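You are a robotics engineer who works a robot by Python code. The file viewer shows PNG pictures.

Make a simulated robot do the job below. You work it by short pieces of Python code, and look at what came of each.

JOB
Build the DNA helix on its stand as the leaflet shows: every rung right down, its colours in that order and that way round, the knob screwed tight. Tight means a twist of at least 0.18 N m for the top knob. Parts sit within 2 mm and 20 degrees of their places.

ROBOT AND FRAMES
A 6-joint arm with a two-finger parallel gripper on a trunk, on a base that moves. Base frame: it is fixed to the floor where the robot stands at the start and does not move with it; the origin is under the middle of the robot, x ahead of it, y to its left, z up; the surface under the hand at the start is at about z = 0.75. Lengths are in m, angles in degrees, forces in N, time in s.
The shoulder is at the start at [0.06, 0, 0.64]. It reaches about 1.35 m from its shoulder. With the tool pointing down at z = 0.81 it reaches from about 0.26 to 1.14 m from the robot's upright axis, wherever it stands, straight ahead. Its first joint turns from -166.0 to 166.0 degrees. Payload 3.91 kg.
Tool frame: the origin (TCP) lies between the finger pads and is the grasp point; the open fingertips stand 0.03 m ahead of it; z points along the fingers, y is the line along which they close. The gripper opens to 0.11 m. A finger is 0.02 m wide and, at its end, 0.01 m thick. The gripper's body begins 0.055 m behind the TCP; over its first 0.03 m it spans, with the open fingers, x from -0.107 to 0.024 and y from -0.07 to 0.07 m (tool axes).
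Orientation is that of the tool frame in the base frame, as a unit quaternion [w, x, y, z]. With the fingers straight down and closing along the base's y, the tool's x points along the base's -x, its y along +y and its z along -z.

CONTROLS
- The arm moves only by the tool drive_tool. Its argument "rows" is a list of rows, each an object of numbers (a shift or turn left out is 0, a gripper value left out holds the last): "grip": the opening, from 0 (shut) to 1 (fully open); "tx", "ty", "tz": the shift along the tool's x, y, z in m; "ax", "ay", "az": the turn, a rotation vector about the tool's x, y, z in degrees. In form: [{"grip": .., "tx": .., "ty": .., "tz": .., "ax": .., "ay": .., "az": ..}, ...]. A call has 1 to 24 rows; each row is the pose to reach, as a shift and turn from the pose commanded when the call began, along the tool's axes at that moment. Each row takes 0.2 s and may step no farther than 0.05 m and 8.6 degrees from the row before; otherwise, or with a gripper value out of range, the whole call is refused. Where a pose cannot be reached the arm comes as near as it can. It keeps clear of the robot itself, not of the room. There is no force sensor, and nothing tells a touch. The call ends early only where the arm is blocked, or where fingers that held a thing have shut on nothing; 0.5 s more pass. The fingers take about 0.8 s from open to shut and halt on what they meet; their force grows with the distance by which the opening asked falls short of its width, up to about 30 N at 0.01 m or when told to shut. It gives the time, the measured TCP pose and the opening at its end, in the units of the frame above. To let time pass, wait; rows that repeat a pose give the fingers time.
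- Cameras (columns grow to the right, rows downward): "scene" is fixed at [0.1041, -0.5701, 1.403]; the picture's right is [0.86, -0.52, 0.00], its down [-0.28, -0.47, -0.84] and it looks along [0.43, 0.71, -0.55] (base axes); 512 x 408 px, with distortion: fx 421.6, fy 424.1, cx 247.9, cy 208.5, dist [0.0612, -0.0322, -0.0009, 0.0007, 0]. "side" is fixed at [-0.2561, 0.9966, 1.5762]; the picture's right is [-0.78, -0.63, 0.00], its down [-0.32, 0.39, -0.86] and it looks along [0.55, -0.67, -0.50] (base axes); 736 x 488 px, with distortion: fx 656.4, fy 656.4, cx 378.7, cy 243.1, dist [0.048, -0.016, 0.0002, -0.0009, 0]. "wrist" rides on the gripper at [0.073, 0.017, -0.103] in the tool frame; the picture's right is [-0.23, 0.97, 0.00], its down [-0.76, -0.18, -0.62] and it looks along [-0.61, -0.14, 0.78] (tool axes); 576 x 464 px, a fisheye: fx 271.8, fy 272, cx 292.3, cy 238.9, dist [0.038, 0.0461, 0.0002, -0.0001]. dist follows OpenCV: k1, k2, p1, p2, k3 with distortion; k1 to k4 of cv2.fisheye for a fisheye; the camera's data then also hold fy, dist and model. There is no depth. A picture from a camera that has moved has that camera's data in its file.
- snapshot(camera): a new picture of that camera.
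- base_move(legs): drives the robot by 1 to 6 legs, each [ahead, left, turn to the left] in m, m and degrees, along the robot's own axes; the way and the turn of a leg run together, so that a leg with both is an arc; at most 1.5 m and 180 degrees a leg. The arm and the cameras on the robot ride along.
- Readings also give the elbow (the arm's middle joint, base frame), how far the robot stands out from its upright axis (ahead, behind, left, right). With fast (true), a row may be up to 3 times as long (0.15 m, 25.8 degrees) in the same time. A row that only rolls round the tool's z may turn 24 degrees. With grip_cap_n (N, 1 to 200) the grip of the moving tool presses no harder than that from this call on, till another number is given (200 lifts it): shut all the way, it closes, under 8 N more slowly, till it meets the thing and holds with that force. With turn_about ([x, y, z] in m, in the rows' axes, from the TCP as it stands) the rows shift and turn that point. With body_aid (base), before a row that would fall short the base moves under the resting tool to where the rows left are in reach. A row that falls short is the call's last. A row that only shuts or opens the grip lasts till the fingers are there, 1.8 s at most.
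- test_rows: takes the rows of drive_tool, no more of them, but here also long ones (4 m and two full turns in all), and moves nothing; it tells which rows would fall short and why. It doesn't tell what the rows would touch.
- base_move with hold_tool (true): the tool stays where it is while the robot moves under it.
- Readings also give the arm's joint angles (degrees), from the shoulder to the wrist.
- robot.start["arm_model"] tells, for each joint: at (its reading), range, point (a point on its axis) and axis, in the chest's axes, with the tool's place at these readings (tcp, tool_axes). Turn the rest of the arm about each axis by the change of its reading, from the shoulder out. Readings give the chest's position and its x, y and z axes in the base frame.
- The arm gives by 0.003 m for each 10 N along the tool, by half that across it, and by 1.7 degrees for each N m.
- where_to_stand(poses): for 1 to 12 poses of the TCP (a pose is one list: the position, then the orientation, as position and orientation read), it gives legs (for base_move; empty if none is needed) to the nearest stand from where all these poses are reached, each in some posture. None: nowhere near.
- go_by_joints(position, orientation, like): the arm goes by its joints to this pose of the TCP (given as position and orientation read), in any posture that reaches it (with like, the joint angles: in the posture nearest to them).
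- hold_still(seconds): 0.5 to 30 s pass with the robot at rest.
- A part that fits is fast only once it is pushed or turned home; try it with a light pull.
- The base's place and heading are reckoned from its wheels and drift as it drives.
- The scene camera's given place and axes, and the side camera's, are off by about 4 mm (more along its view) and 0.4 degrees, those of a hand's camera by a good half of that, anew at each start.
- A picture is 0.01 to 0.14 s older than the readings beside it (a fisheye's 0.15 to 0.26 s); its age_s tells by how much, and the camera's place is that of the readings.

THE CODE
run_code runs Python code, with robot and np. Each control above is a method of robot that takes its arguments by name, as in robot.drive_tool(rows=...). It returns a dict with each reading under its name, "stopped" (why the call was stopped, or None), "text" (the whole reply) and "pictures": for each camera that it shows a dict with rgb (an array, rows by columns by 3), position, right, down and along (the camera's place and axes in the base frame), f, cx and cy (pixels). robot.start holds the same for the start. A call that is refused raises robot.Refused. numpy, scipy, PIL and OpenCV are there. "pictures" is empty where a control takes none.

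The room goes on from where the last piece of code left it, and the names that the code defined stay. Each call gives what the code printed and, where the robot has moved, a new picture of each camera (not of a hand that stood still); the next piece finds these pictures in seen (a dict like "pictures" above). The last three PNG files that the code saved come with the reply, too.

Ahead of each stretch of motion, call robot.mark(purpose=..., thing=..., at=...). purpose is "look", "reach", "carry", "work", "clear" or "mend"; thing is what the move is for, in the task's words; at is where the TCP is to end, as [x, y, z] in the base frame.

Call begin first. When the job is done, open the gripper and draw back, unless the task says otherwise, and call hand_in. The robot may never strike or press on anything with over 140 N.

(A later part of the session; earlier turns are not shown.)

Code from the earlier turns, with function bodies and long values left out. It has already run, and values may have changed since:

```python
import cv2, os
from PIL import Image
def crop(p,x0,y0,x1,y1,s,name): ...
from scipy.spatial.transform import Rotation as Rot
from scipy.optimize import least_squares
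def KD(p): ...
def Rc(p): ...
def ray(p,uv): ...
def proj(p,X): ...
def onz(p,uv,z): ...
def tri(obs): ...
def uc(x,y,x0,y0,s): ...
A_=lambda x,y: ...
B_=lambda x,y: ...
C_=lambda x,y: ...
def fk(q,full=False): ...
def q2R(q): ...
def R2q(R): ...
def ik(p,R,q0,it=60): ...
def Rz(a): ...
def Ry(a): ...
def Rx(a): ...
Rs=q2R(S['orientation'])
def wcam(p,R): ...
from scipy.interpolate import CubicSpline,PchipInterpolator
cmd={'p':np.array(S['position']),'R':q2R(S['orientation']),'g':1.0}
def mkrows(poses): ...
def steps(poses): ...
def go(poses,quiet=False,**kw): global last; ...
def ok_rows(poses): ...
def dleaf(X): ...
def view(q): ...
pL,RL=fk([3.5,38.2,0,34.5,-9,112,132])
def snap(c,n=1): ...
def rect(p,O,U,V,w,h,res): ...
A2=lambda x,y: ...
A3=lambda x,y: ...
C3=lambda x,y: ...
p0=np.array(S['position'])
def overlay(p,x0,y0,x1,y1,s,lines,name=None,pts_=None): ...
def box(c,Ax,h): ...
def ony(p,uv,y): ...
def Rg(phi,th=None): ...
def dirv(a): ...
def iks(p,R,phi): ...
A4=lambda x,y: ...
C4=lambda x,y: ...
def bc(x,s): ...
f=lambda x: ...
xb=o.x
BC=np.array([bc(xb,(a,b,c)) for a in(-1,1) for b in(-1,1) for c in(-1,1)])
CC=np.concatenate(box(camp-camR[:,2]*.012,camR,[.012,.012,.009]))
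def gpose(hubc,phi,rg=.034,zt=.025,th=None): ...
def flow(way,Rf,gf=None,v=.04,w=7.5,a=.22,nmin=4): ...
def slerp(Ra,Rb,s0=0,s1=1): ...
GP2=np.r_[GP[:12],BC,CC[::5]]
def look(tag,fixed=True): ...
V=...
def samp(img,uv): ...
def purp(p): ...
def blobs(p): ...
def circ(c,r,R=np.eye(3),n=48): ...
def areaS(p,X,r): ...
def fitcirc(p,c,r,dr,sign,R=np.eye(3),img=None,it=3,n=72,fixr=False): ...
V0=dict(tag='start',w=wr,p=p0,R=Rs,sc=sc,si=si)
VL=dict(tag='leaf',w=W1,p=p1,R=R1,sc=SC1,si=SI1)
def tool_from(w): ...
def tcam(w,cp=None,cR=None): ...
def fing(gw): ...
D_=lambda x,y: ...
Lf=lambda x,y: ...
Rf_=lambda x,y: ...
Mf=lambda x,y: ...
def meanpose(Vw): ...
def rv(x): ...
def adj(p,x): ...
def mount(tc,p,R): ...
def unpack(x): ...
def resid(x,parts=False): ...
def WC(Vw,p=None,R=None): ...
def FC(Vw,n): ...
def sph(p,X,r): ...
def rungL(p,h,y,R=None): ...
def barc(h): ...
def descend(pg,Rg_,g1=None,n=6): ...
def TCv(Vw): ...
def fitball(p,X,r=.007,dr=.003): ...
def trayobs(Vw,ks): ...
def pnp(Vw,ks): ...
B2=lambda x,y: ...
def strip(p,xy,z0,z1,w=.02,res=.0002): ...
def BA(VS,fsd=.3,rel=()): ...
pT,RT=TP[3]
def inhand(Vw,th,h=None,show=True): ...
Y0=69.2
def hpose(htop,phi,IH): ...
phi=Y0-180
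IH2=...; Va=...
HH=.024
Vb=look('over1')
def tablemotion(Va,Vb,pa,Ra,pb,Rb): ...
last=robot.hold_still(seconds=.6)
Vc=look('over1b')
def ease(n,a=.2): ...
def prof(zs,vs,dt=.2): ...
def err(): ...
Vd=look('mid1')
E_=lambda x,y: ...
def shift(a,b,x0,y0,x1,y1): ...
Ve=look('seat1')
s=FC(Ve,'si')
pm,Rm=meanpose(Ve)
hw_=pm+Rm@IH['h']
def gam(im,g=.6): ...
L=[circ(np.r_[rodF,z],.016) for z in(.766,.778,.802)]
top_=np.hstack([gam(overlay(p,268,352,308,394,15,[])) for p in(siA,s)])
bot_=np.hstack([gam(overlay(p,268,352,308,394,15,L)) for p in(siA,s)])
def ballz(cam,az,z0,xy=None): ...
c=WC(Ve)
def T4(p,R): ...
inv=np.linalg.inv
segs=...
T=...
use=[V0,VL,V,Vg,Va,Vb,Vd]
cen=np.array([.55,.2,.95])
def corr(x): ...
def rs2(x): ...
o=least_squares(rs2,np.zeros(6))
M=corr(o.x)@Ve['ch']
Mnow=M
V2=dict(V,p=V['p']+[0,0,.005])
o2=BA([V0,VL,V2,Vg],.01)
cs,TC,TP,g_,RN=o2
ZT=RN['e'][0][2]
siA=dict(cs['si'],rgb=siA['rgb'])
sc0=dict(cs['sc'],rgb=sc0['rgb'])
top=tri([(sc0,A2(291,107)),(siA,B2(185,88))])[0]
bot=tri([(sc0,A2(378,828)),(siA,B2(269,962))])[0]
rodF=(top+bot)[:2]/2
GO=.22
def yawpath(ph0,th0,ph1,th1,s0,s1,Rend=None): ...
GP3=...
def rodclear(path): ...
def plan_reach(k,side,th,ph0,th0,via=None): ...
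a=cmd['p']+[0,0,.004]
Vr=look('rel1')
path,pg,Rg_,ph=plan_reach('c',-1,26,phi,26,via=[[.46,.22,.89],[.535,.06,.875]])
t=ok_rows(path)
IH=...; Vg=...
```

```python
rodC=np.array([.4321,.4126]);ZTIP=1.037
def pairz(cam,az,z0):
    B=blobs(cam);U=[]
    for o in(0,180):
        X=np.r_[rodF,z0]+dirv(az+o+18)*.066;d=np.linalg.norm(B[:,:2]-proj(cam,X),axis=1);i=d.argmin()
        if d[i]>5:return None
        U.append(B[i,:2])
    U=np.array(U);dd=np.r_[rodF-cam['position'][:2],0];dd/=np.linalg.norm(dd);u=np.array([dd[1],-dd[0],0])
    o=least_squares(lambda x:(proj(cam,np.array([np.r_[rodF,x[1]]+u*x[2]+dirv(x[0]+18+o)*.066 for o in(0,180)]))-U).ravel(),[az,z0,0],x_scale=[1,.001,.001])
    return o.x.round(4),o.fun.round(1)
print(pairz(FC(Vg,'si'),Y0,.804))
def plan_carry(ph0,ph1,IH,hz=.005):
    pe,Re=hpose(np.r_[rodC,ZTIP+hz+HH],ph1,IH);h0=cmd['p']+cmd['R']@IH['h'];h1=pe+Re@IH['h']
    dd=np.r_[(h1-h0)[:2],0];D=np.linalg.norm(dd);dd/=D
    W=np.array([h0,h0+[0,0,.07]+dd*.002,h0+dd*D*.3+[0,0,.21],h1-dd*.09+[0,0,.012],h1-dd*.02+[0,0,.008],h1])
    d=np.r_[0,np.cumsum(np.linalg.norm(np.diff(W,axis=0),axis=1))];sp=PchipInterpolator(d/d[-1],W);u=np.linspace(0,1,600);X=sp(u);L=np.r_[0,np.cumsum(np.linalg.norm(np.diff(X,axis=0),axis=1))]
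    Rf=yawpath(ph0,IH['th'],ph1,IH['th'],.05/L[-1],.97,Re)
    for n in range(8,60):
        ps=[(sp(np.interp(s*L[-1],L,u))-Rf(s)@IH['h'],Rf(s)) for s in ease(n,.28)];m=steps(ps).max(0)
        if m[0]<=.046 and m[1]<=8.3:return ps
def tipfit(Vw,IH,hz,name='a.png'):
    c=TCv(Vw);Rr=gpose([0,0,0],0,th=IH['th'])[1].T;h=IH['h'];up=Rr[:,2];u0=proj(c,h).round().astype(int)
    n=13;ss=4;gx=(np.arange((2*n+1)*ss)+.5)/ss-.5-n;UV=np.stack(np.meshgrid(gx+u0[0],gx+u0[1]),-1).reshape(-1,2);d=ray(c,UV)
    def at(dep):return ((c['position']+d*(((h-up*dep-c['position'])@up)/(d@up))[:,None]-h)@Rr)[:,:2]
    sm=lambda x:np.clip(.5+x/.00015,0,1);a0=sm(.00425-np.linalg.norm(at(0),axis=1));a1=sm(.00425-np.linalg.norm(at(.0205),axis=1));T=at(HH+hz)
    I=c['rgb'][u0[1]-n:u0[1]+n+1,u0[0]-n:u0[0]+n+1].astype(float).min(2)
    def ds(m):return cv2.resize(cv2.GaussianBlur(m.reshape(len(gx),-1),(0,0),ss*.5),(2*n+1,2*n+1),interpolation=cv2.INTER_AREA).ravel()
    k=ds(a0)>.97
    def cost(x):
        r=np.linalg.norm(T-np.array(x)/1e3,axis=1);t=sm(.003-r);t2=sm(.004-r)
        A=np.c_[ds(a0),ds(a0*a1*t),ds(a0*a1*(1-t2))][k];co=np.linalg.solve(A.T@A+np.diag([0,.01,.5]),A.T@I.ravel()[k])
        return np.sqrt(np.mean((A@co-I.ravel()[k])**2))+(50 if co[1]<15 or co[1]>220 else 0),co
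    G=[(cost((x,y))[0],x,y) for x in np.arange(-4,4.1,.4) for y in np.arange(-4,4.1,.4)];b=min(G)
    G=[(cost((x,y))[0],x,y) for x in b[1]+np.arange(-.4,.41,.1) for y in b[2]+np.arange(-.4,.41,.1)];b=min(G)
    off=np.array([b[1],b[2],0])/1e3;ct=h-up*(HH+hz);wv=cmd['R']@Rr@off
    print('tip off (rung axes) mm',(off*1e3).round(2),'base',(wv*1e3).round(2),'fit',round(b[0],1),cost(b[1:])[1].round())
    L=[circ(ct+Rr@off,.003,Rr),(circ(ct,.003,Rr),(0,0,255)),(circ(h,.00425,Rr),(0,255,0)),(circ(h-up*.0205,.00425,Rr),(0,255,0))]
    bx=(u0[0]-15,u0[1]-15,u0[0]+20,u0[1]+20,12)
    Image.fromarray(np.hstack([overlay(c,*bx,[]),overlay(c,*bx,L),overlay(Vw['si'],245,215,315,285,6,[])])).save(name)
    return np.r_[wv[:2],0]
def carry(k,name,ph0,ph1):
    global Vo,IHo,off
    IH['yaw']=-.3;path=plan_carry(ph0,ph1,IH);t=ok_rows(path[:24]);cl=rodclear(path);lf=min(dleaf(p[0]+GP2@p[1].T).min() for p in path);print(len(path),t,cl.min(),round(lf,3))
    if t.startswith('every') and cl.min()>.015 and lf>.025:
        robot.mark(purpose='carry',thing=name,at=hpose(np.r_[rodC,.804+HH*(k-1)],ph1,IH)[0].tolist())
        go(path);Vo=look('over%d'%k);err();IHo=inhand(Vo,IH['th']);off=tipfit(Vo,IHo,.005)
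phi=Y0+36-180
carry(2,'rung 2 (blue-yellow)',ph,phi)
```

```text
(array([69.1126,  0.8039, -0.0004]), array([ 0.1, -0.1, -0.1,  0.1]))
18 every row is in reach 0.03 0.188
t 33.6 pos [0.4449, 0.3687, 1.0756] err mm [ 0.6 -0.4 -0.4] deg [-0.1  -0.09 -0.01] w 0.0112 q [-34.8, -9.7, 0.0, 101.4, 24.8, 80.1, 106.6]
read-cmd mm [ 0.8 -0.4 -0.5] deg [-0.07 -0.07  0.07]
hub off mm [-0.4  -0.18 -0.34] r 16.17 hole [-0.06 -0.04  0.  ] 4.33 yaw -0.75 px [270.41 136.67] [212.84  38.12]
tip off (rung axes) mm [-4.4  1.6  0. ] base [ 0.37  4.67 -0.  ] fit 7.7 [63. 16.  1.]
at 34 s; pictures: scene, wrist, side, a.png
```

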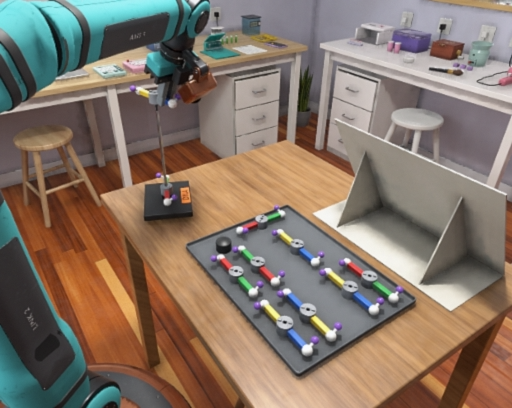

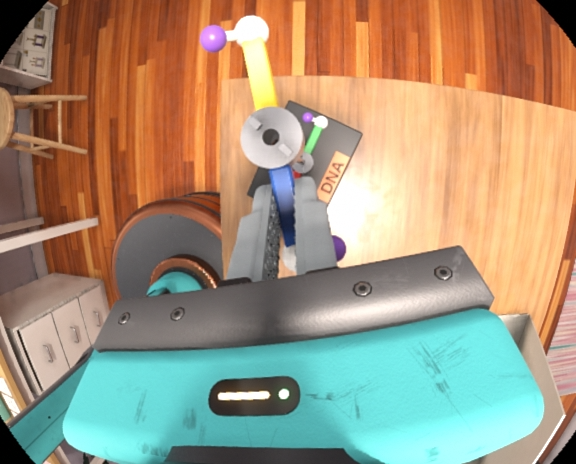

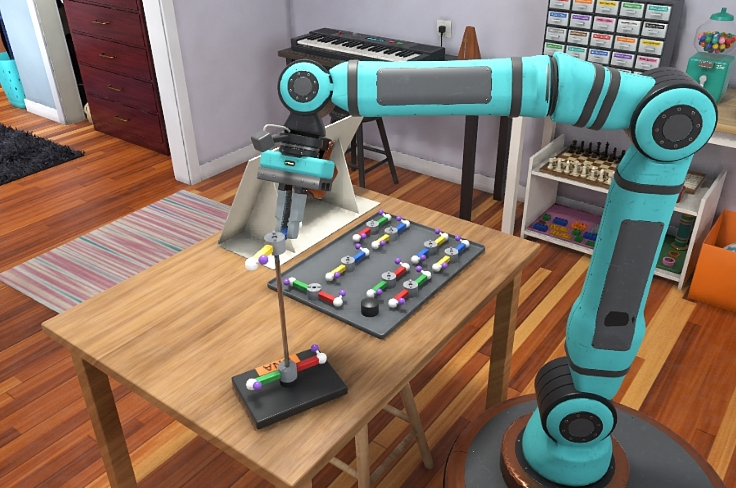

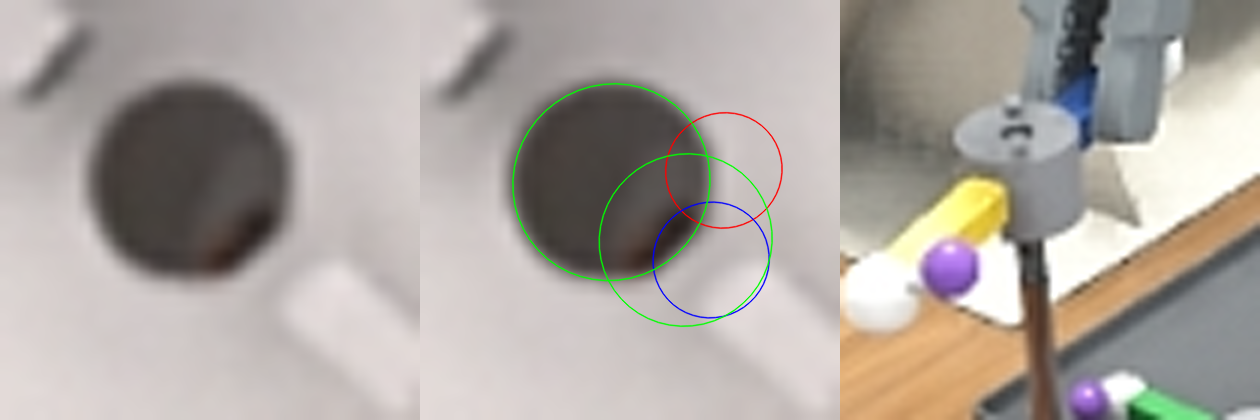

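```python
def tipfit(Vw,IH,hz,name='a.png'):
    c=TCv(Vw);Rr=gpose([0,0,0],0,th=IH['th'])[1].T;h=IH['h'];up=Rr[:,2];u0=proj(c,h).round().astype(int)
    n=13;ss=4;gx=(np.arange((2*n+1)*ss)+.5)/ss-.5-n;UV=np.stack(np.meshgrid(gx+u0[0],gx+u0[1]),-1).reshape(-1,2);d=ray(c,UV)
    def at(dep):return ((c['position']+d*(((h-up*dep-c['position'])@up)/(d@up))[:,None]-h)@Rr)[:,:2]
    sm=lambda x:np.clip(.5+x/.00015,0,1);a0=sm(.00425-np.linalg.norm(at(0),axis=1));a1=sm(.00425-np.linalg.norm(at(.0205),axis=1));T=at(HH+hz);T2=at(HH+hz+.0015)
    I=c['rgb'][u0[1]-n:u0[1]+n+1,u0[0]-n:u0[0]+n+1].astype(float).min(2)
    def ds(m):return cv2.resize(cv2.GaussianBlur(m.reshape(len(gx),-1),(0,0),ss*.5),(2*n+1,2*n+1),interpolation=cv2.INTER_AREA).ravel()
    k=ds(a0)>.96;y=I.ravel()[k];wall=np.median(y);pri=wall*np.array([1,2.3,.6,1.2]);lam=np.array([.1,4,6,.3])
    def cost(x):
        t=sm(.003-np.linalg.norm(T-np.array(x)/1e3,axis=1));t2=np.maximum(t,sm(.004-np.linalg.norm(T2-np.array(x)/1e3,axis=1)))
        A=np.c_[ds(a0*(1-a1)),ds(a0*a1*t),ds(a0*a1*(t2-t)),ds(a0*a1*(1-t2))][k];co=np.linalg.solve(A.T@A+np.diag(lam),A.T@y+lam*pri)
        return np.sqrt((np.sum((A@co-y)**2)+lam@(co-pri)**2)/len(y))*(1+.01*(x[0]**2+x[1]**2)),co
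    G=[(cost((x,y_))[0],x,y_) for x in np.arange(-4,4.1,.4) for y_ in np.arange(-4,4.1,.4)];b=min(G)
    G=[(cost((x,y_))[0],x,y_) for x in b[1]+np.arange(-.4,.41,.1) for y_ in b[2]+np.arange(-.4,.41,.1)];b=min(G)
    off=np.array([b[1],b[2],0])/1e3;ct=h-up*(HH+hz);wv=Vw['cR']@Rr@off
    print('tip off (rung axes) mm',(off*1e3).round(2),'base',(wv*1e3).round(2),'fit',round(b[0],1),cost(b[1:])[1].round())
    L=[circ(ct+Rr@off,.003,Rr),circ(ct+Rr@off-up*.0015,.004,Rr),(circ(ct,.003,Rr),(0,0,255)),(circ(h,.00425,Rr),(0,255,0)),(circ(h-up*.0205,.00425,Rr),(0,255,0))]
    bx=(u0[0]-15,u0[1]-15,u0[0]+20,u0[1]+20,12)
    hw=np.r_[rodF,ZTIP+hz+HH];Lf_=[circ(hw,.016),circ(hw-[0,0,HH],.016),circ(hw,.004),circ(np.r_[rodF,1.015],.004)]
    Image.fromarray(np.vstack([np.hstack([overlay(c,*bx,l1),overlay(FC(Vw,'si'),256,226,298,268,10,l2),overlay(FC(Vw,'sc'),141,86,171,116,14,l2)]) for l1,l2 in(([],[]),(L,Lf_))])).save(name)
    return np.r_[wv[:2],0]
tipfit(Vc,IH2,.0005);tipfit(Vb,IH2,.0005)
off=tipfit(Vo,IHo,.005)
Ir=inhand(Vr,26);print('rod at bottom, chain frame',Vr['cp']+Vr['cR']@Ir['h'])
print('rod at top',cmd['p']+cmd['R']@IHo['h']+off)
```

```text
tip off (rung axes) mm [ 0.1 -1.   0. ] base [-0.97  0.26 -0.  ] fit 7.4 [ 72. 159.  50. 103.]
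tip off (rung axes) mm [-0.5 -2.3  0. ] base [-1.98  1.27 -0.  ] fit 9.9 [ 74. 174.  55. 119.]
tip off (rung axes) mm [ 1.5 -0.7  0. ] base [-0.27 -1.63  0.  ] fit 7.2 [ 62. 139.  27.  71.]
hub off mm [ 1.59 -0.21  3.6 ] r 16.19 hole [-0.16 -0.53 -0.  ] 4.91 yaw -0.57 px [269.77 139.45] [210.35  38.25]
rod at bottom, chain frame [0.4314 0.4127 0.8053]
rod at top [0.4317 0.4111 1.0652]
at 34 s; pictures: a.png
```

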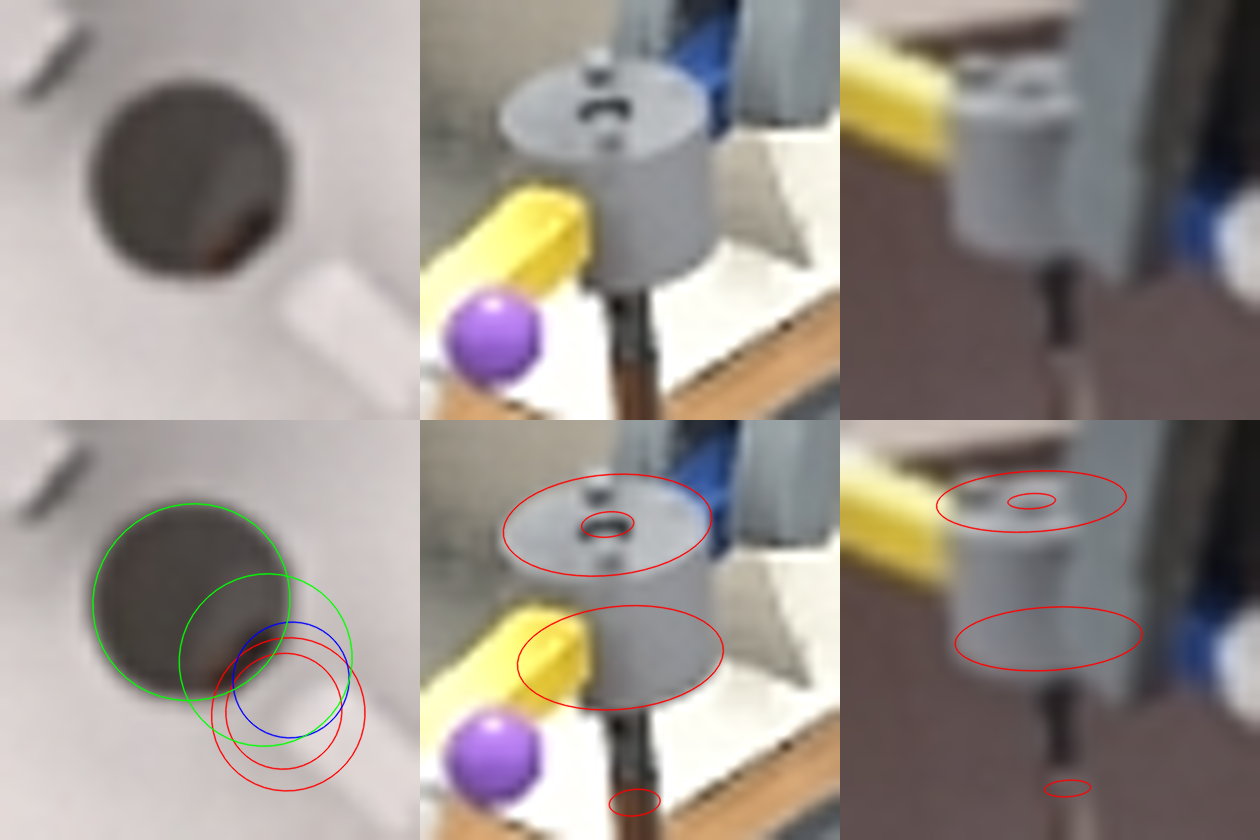

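```python
def slide(k,d,press=.0003):
    global Vs
    h=(IH['h']+IHo['h'])/2;a=cmd['p'].copy();D=(a+cmd['R']@h)[2]-(.804+HH*(k-1)-press)
    head=[.002,.0065,.012,.019];tail=[D-.012,D-.0058,D-.002,D-.0003,D]
    gap=tail[0]-head[-1];mid=[]
    if gap>.012:
        n=int(np.ceil(gap/.02+.9));t=np.arange(1,n)/n;mid=list(head[-1]+gap*(t-.55*np.sin(2*np.pi*t)/(2*np.pi)))
    zs=[z for z in head if z<tail[0]-.002]+mid+tail
    go([(a+np.array(d)-[0,0,z],cmd['R']) for z in zs])
    Vs=look('seat%d'%k);err();inhand(Vs,IH['th']);status(Vs,k)
def status(Vw,k):
    for j in range(max(1,k-1),k+1):
        z=.804+HH*(j-1);az=Y0+36*(j-1);s=FC(Vw,'si');print(j,'want',round(az,1),round(z,4),'pair',pairz(s,az,z),'single',ballz(s,az,z),ballz(s,az+180,z))
    try:print('tip',shift(siA,Vw['si'],269,246,284,264),'plate',shift(siA,Vw['si'],245,415,275,435))
    except Exception as e:print('no shift')
    Image.fromarray(np.hstack([overlay(Vw['si'],225,235,355,435,5,[]),overlay(Vw['sc'],115,95,215,220,8,[])])).save('b.png')
slide(2,[-.0004,-.0012,0])
```

```text
t 37.6 pos [0.443, 0.3687, 0.8374] err mm [-0.9  0.8 -0.7] deg [ 0.14  0.04 -0.06] w 0.0112 q [-34.7, -5.9, 0.0, 123.1, 29.6, 57.2, 94.0]
read-cmd mm [-0.6  0.9 -0. ] deg [ 0.11  0.04 -0.02]
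hub off mm [-0.23 -0.03  0.85] r 16.09 hole [-0.7  0.1  0. ] 4.98 yaw -0.78 px [270.36 136.6 ] [212.4   37.29]
1 want 69.2 0.804 pair (array([68.2032,  0.8041, -0.    ]), array([ 0.2, -0.3, -0.2,  0.3])) single (array([67.6479,  0.8032]), np.float64(0.96), array([-0.62, -0.12])) (array([247.7281,   0.805 ]), np.float64(0.82), array([ 0.6 , -0.04]))
2 want 105.2 0.828 pair None single (array([105.9766,   0.8286]), np.float64(1.15), array([ 0.51, -0.25])) None
tip (0.967, array([0.07, 0.01], dtype=float32)) plate (0.989, array([ 0.03, -0.03], dtype=float32))
at 38 s; pictures: scene, wrist, side, b.png
```

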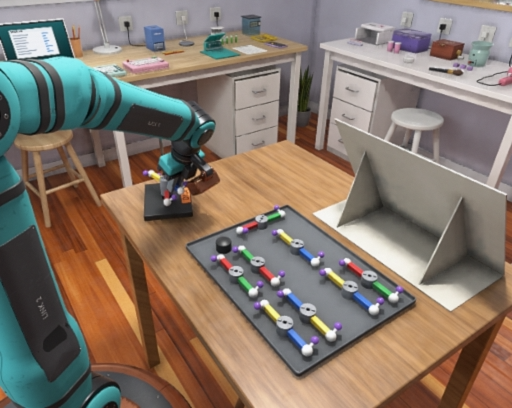

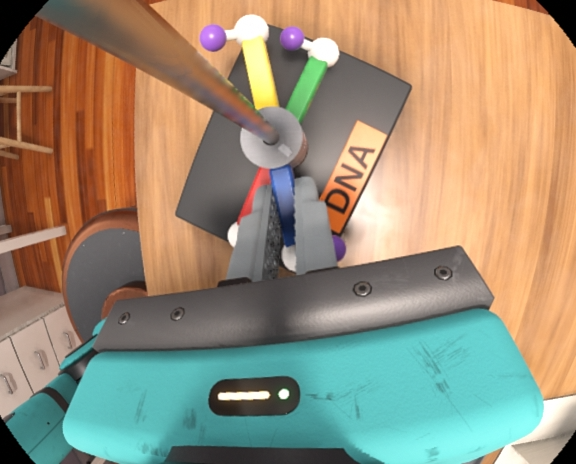

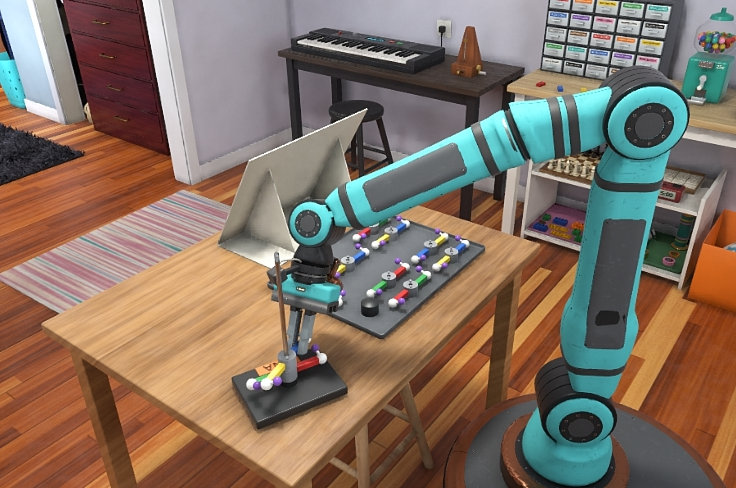

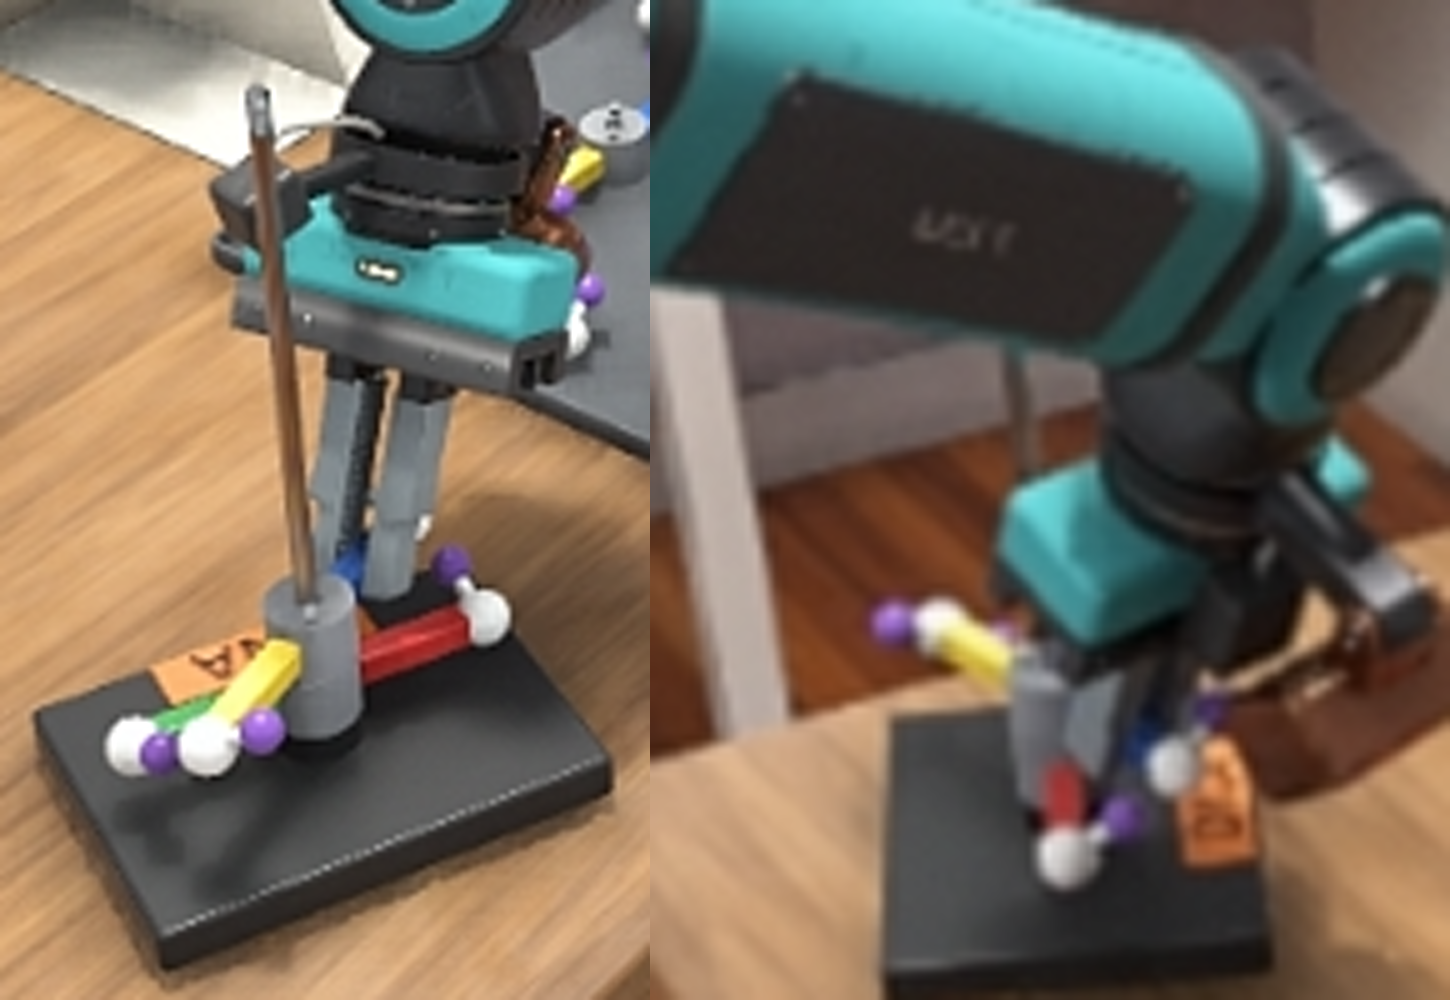

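```python
NAMES={k+1:'rung %d (%s)'%(k+1,'red-green' if c=='r' else 'blue-yellow') for k,c in enumerate('rbrbbrrbbr')}
def release(k):
    global Vr
    robot.mark(purpose='clear',thing=NAMES[k],at=(cmd['p']-cmd['R'][:,2]*.05).tolist())
    go([(cmd['p'],cmd['R'],GO)]);Vr=look('rel%d'%k);Ir=inhand(Vr,IH['th']);print('hub, chain frame',Vr['cp']+Vr['cR']@Ir['h'])
def fetch(k,key,side,th,via,dry=False):
    global Vg,IH,ph
    path,pg,Rg_,ph=plan_reach(key,side,th,phi,IH['th'],via=via)
    t=ok_rows(path[:24]);cl=rodclear(path);lf=min(dleaf(p[0]+GP2@p[1].T).min() for p in path);low=np.array([(p[0]+BC@p[1].T)[:,2].min() for p in path])
    print(len(path),t,'rod',cl[:8],'leaflet',round(lf,3),'box low',low.round(3)[-9:])
    if dry or not(t.startswith('every') and last['gripper_width']>.02 and cl.min()>=min(cl[0],.02)-.0005 and lf>.025):print('not moved');return path
    robot.mark(purpose='reach',thing=NAMES[k],at=pg.tolist())
    go(path+[(pg,Rg_,0.)]);Vg=look('grip%d'%k);err();IH=inhand(Vg,th);status(Vg,k-1)
release(2)
fetch(3,'a',-1,26,[[.449,.22,.90],[.444,.06,.877]])
```

```text
t 38.2 pos [0.4434, 0.3684, 0.8369] err mm [-0.5  0.5 -1.2] deg [ 0.21  0.13 -0.05] w 0.0251 q [-34.6, -5.8, 0.0, 123.1, 29.7, 57.2, 94.0]
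hub off mm [-0.95 -0.47  0.58] r 16.17 hole [-0.34 -0.04 -0.  ] 4.65 yaw -0.76 px [269.32 135.51] [211.58  36.67]
hub, chain frame [0.4311 0.412  0.8282]
16 every row is in reach rod [0.011 0.015 0.025 0.056 0.098 0.141 0.185 0.228] leaflet 0.289 box low [0.889 0.881 0.872 0.86  0.835 0.807 0.79  0.783 0.782]
t 43.0 pos [0.4418, -0.0055, 0.7874] err mm [-1.   1.  -0.1] deg [-0.17 -0.08  0.18] w 0.0109 q [13.9, -13.2, 0.0, 135.6, 27.0, 67.7, 60.9]
read-cmd mm [-0.4  0.2 -0.3] deg [-0.13 -0.06  0.16]
hub off mm [-0.97 -0.25  0.96] r 16.02 hole [-0.01 -0.02  0.  ] 4.25 yaw -0.38 px [269.59 135.27] [211.02  36.66]
1 want 69.2 0.804 pair (array([68.4779,  0.8042, -0.0003]), array([ 0.1, -0.2, -0.1,  0.2])) single (array([67.5813,  0.8031]), np.float64(0.96), array([-0.64, -0.11])) (array([248.5667,   0.8045]), np.float64(0.96), array([ 0.26, -0.05]))
2 want 105.2 0.828 pair (array([104.9969,   0.8281,   0.001 ]), array([ 0. , -0.2, -0. ,  0.2])) single (array([105.8596,   0.8278]), np.float64(1.15), array([0.46, 0.11])) (array([284.0232,   0.8289]), np.float64(1.02), array([ 0.7 , -0.33]))
tip (0.996, array([-0.,  0.], dtype=float32)) plate (0.989, array([ 0.06, -0.  ], dtype=float32))
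at 43 s; pictures: scene, wrist, side, b.png
```

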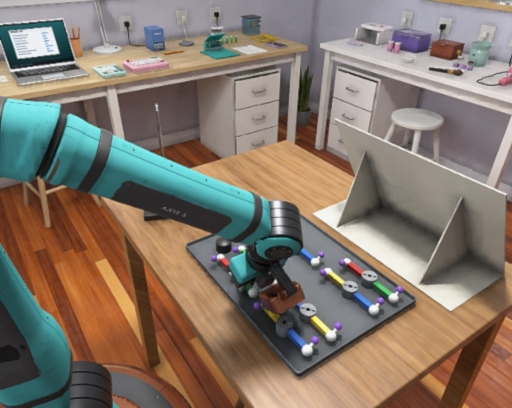

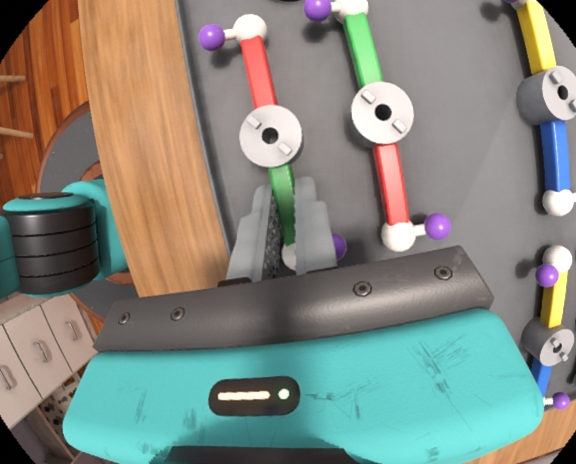

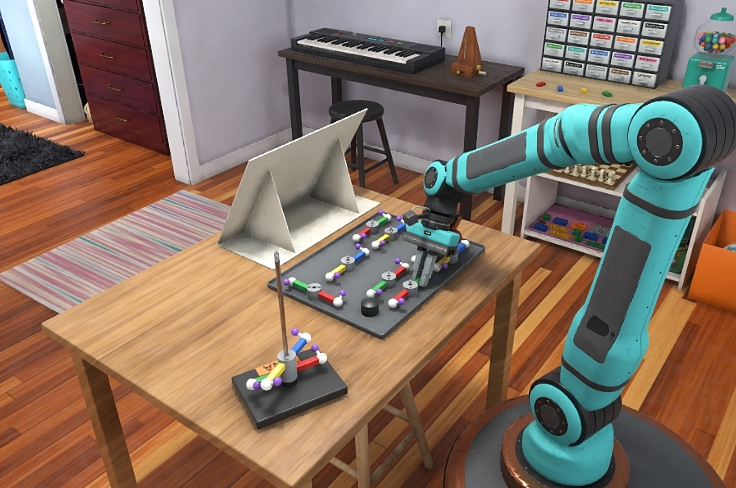

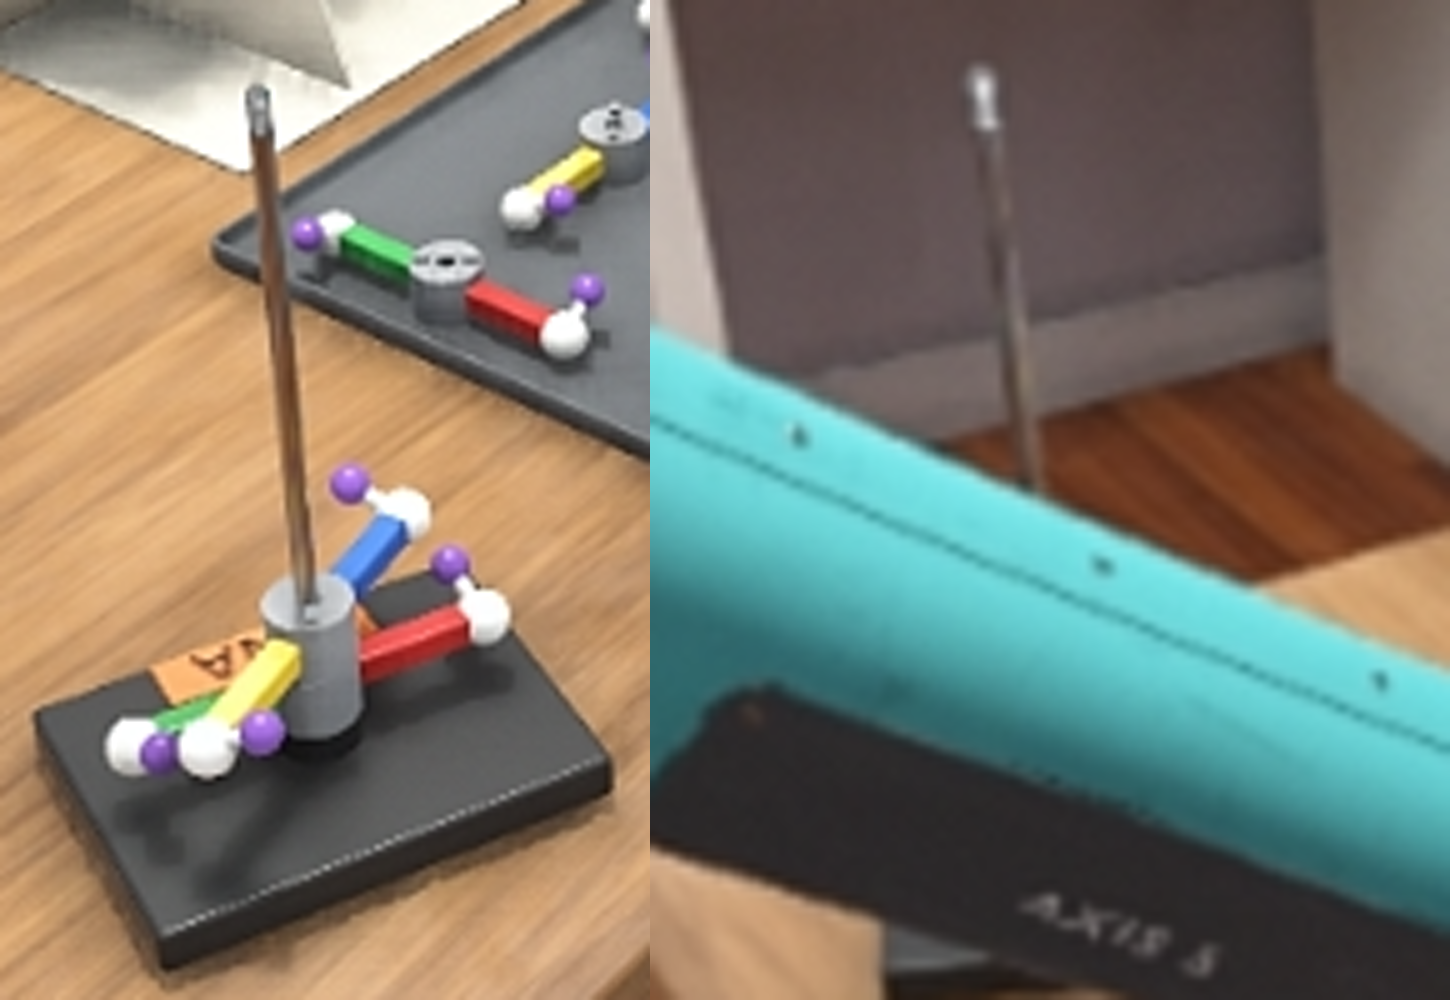

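```python
rodC=np.array([.4314,.4121]);HZ=.0035
def carry(k,ph1):
    global Vo,IHo,off,phi
    IH['yaw']=-.3;path=plan_carry(ph,ph1,IH,HZ);t=ok_rows(path[-24:]);cl=rodclear(path);lf=min(dleaf(p[0]+GP2@p[1].T).min() for p in path);print(len(path),t,cl.min(),round(lf,3))
    if t.startswith('every') and cl.min()>.015 and lf>.025:
        phi=ph1;robot.mark(purpose='carry',thing=NAMES[k],at=hpose(np.r_[rodC,.804+HH*(k-1)],ph1,IH)[0].tolist())
        go(path);Vo=look('over%d'%k);err();IHo=inhand(Vo,IH['th']);off=tipfit(Vo,IHo,HZ)
carry(3,Y0+72-180)
```

```text
18 every row is in reach 0.029 0.237
t 47.2 pos [0.468, 0.3857, 1.0736] err mm [ 0.5  2.  -0.4] deg [-0.05 -0.03 -0.08] w 0.0109 q [-34.7, -1.7, 0.0, 93.8, 24.8, 95.3, 74.0]
read-cmd mm [ 0.2  1.3 -0.4] deg [-0.05 -0.03 -0.07]
hub off mm [-1.09 -0.23  0.27] r 16.12 hole [-0.04 -0.01  0.  ] 4.31 yaw -0.54 px [269.83 135.24] [211.77  36.84]
tip off (rung axes) mm [ 1.4 -0.5  0. ] base [ 0.78 -1.26 -0.  ] fit 9.1 [ 71. 171.  42.  87.]
at 47 s; pictures: scene, wrist, side, a.png
```

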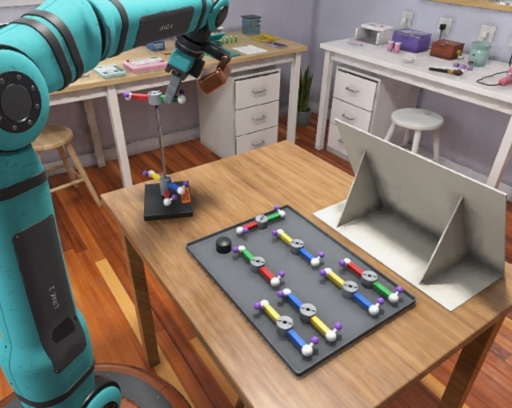

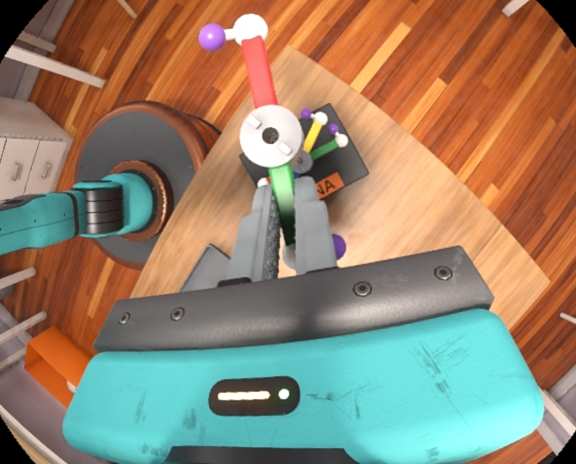

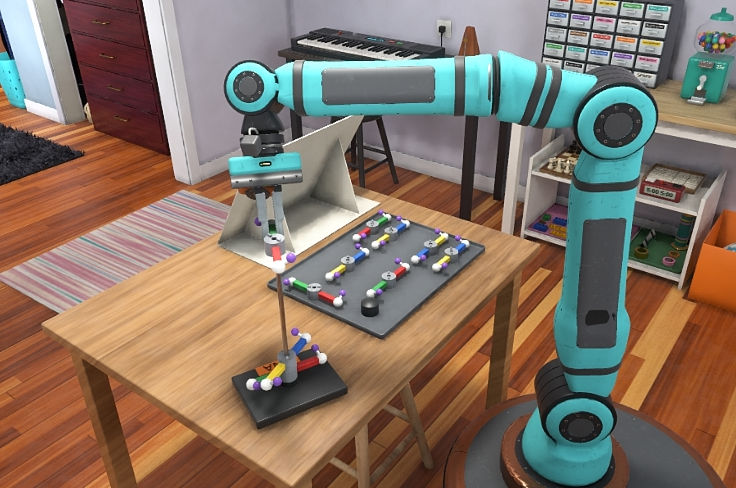

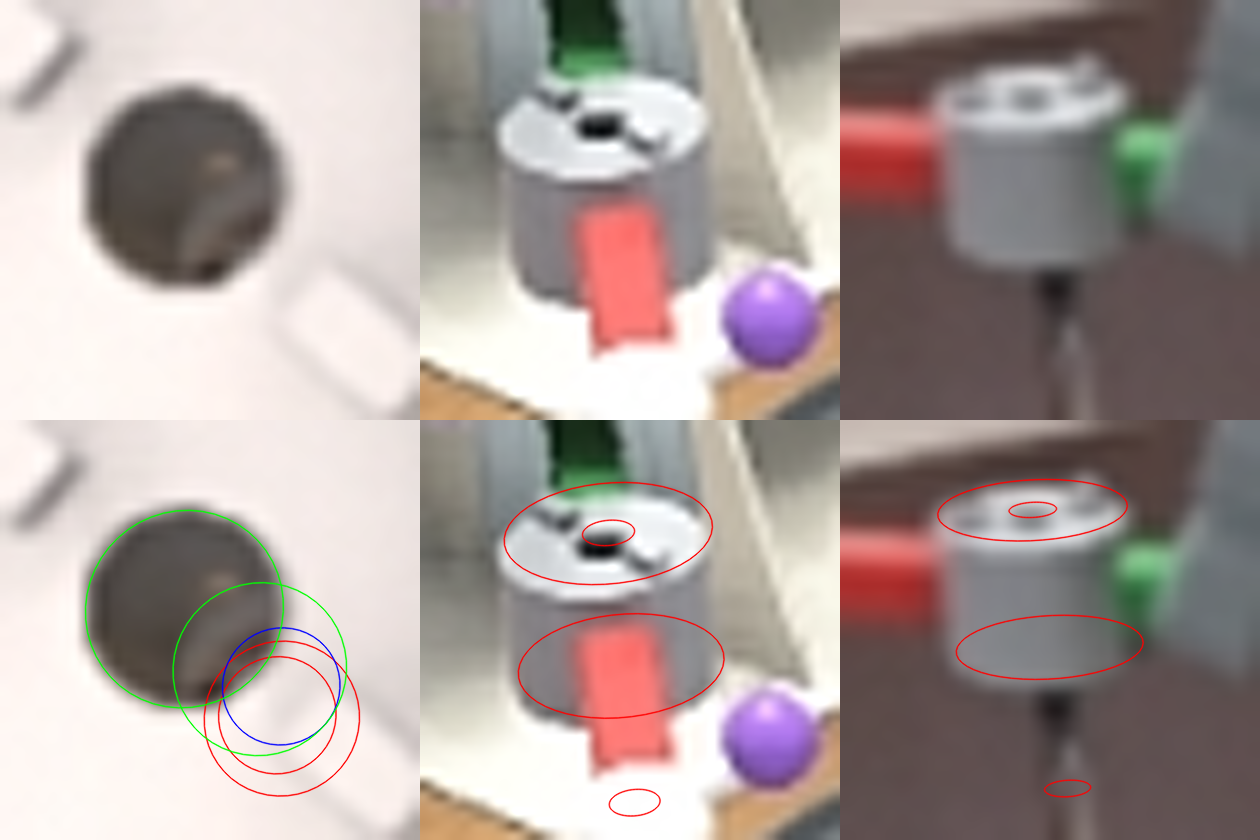

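```python
def slide(k,d,d2=None,press=.0003):
    global Vs
    d=np.array(d,float);d2=d if d2 is None else np.array(d2,float)
    h=(IH['h']+IHo['h'])/2;a=cmd['p'].copy();D=(a+cmd['R']@h)[2]-(.804+HH*(k-1)-press)
    head=[.002,.0065,.012,.019];tail=[D-.012,D-.0058,D-.002,D-.0003,D]
    gap=tail[0]-head[-1];mid=[]
    if gap>.012:
        n=int(np.ceil(gap/.02+.9));t=np.arange(1,n)/n;mid=list(head[-1]+gap*(t-.55*np.sin(2*np.pi*t)/(2*np.pi)))
    zs=[z for z in head if z<tail[0]-.002]+mid+tail
    go([(a+d+(d2-d)*z/D-[0,0,z],cmd['R']) for z in zs])
    Vs=look('seat%d'%k);err();inhand(Vs,IH['th']);status(Vs,k)
slide(3,[.0003,-.0013,0],[.0001,-.0006,0])
```

```text
t 50.9 pos [0.4676, 0.3838, 0.8627] err mm [-0.   0.7  1.1] deg [ 0.18  0.04 -0.26] w 0.0109 q [-34.4, 1.2, 0.0, 113.1, 25.8, 75.2, 64.3]
read-cmd mm [-0.2  0.6  1.4] deg [ 0.15  0.01 -0.28]
hub off mm [-0.8   0.08  1.93] r 15.99 hole [-0.11 -0.05 -0.  ] 4.48 yaw -0.74 px [269.96 135.17] [211.61  35.49]
2 want 105.2 0.828 pair (array([104.2412,   0.8282,   0.0016]), array([ 0. , -0.3, -0. ,  0.3])) single (array([105.6391,   0.828 ]), np.float64(1.14), array([0.3 , 0.03])) (array([282.6857,   0.8294]), np.float64(0.59), array([ 1.51, -0.49]))
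3 want 141.2 0.852 pair (array([142.0776,   0.8532,  -0.001 ]), array([ 0.1,  0.3, -0.1, -0.3])) single (array([140.9672,   0.8543]), np.float64(1.32), array([-0.24, -1.02])) (array([322.9105,   0.8527]), np.float64(0.32), array([-1.06,  0.02]))
no shift
at 51 s; pictures: scene, wrist, side, b.png
```

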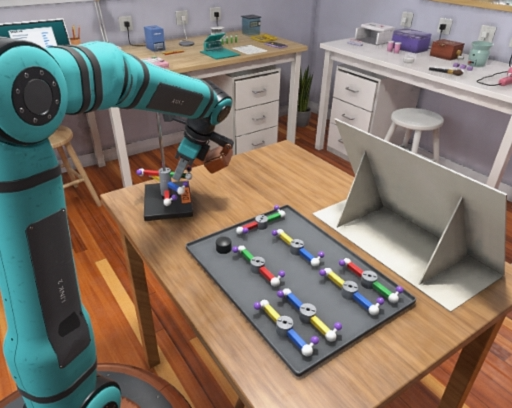

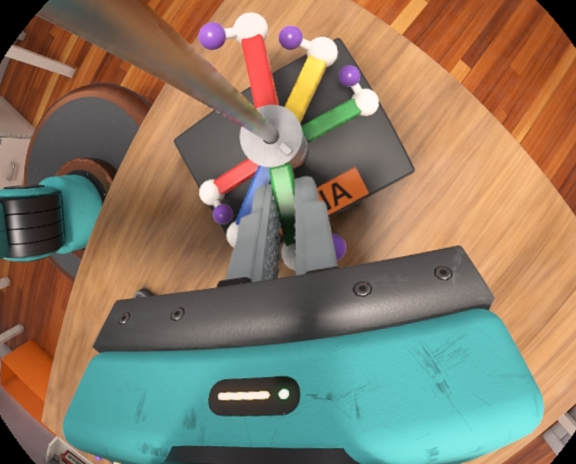

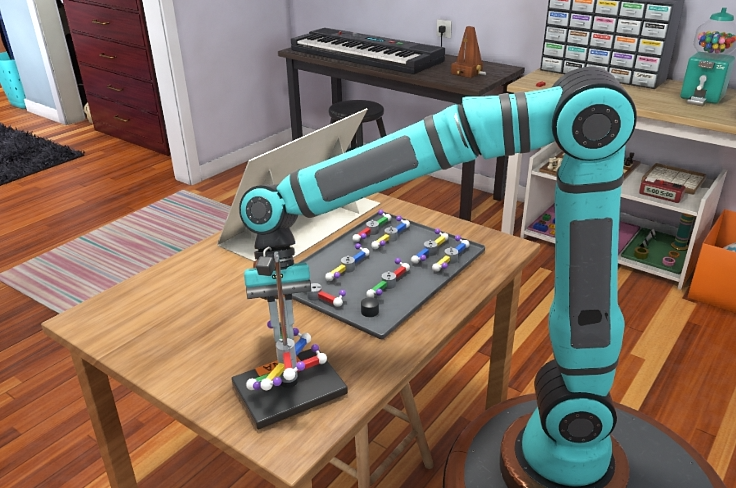

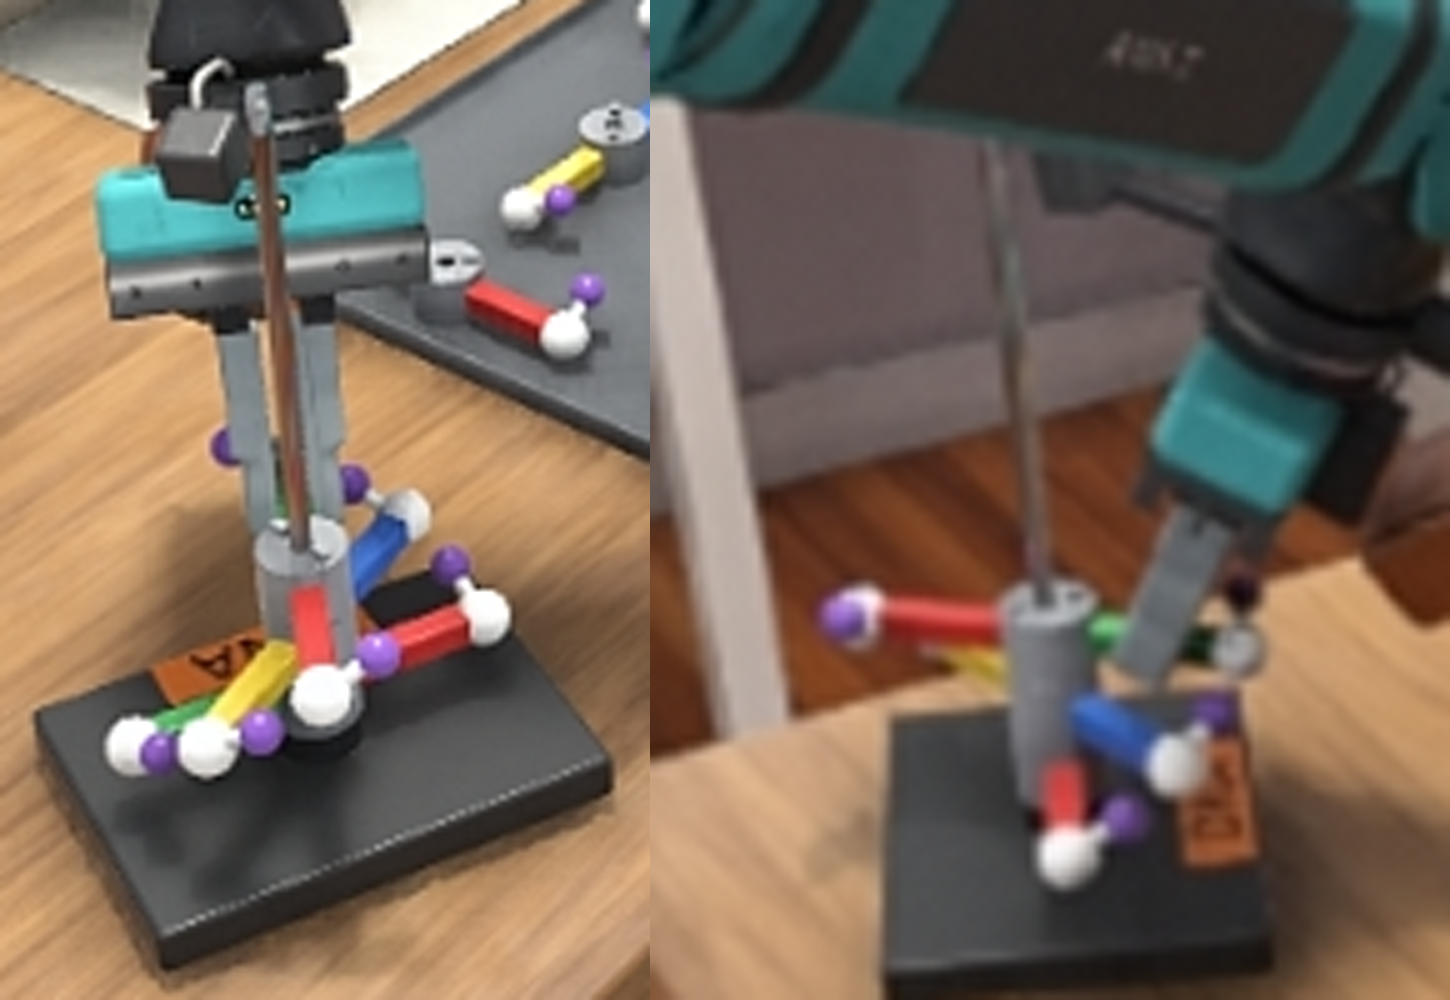

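```python
release(3);status(Vr,3)
Image.fromarray(np.hstack([gam(overlay(snap('side',6),266,330,310,394,14,[]),1.2),gam(overlay(snap('scene',6),150,160,182,205,20,[]),1.)[:896]])).save('a.png')
```

```text
t 51.5 pos [0.4678, 0.3834, 0.8617] err mm [0.2 0.3 0.1] deg [ 0.05  0.08 -0.34] w 0.0248 q [-34.5, 1.2, 0.0, 113.2, 25.9, 75.0, 64.4]
hub off mm [-1.17 -0.17  1.37] r 16.14 hole [-0.26 -0.1  -0.  ] 4.64 yaw -0.77 px [269.53 134.73] [211.52  35.48]
hub, chain frame [0.4314 0.4117 0.8525]
2 want 105.2 0.828 pair None single (array([105.4841,   0.8278]), np.float64(1.13), array([0.2 , 0.09])) None
3 want 141.2 0.852 pair None single (array([140.8692,   0.8529]), np.float64(1.36), array([-0.25, -0.33])) None
no shift
at 52 s; pictures: scene, wrist, side, b.png, a.png
```

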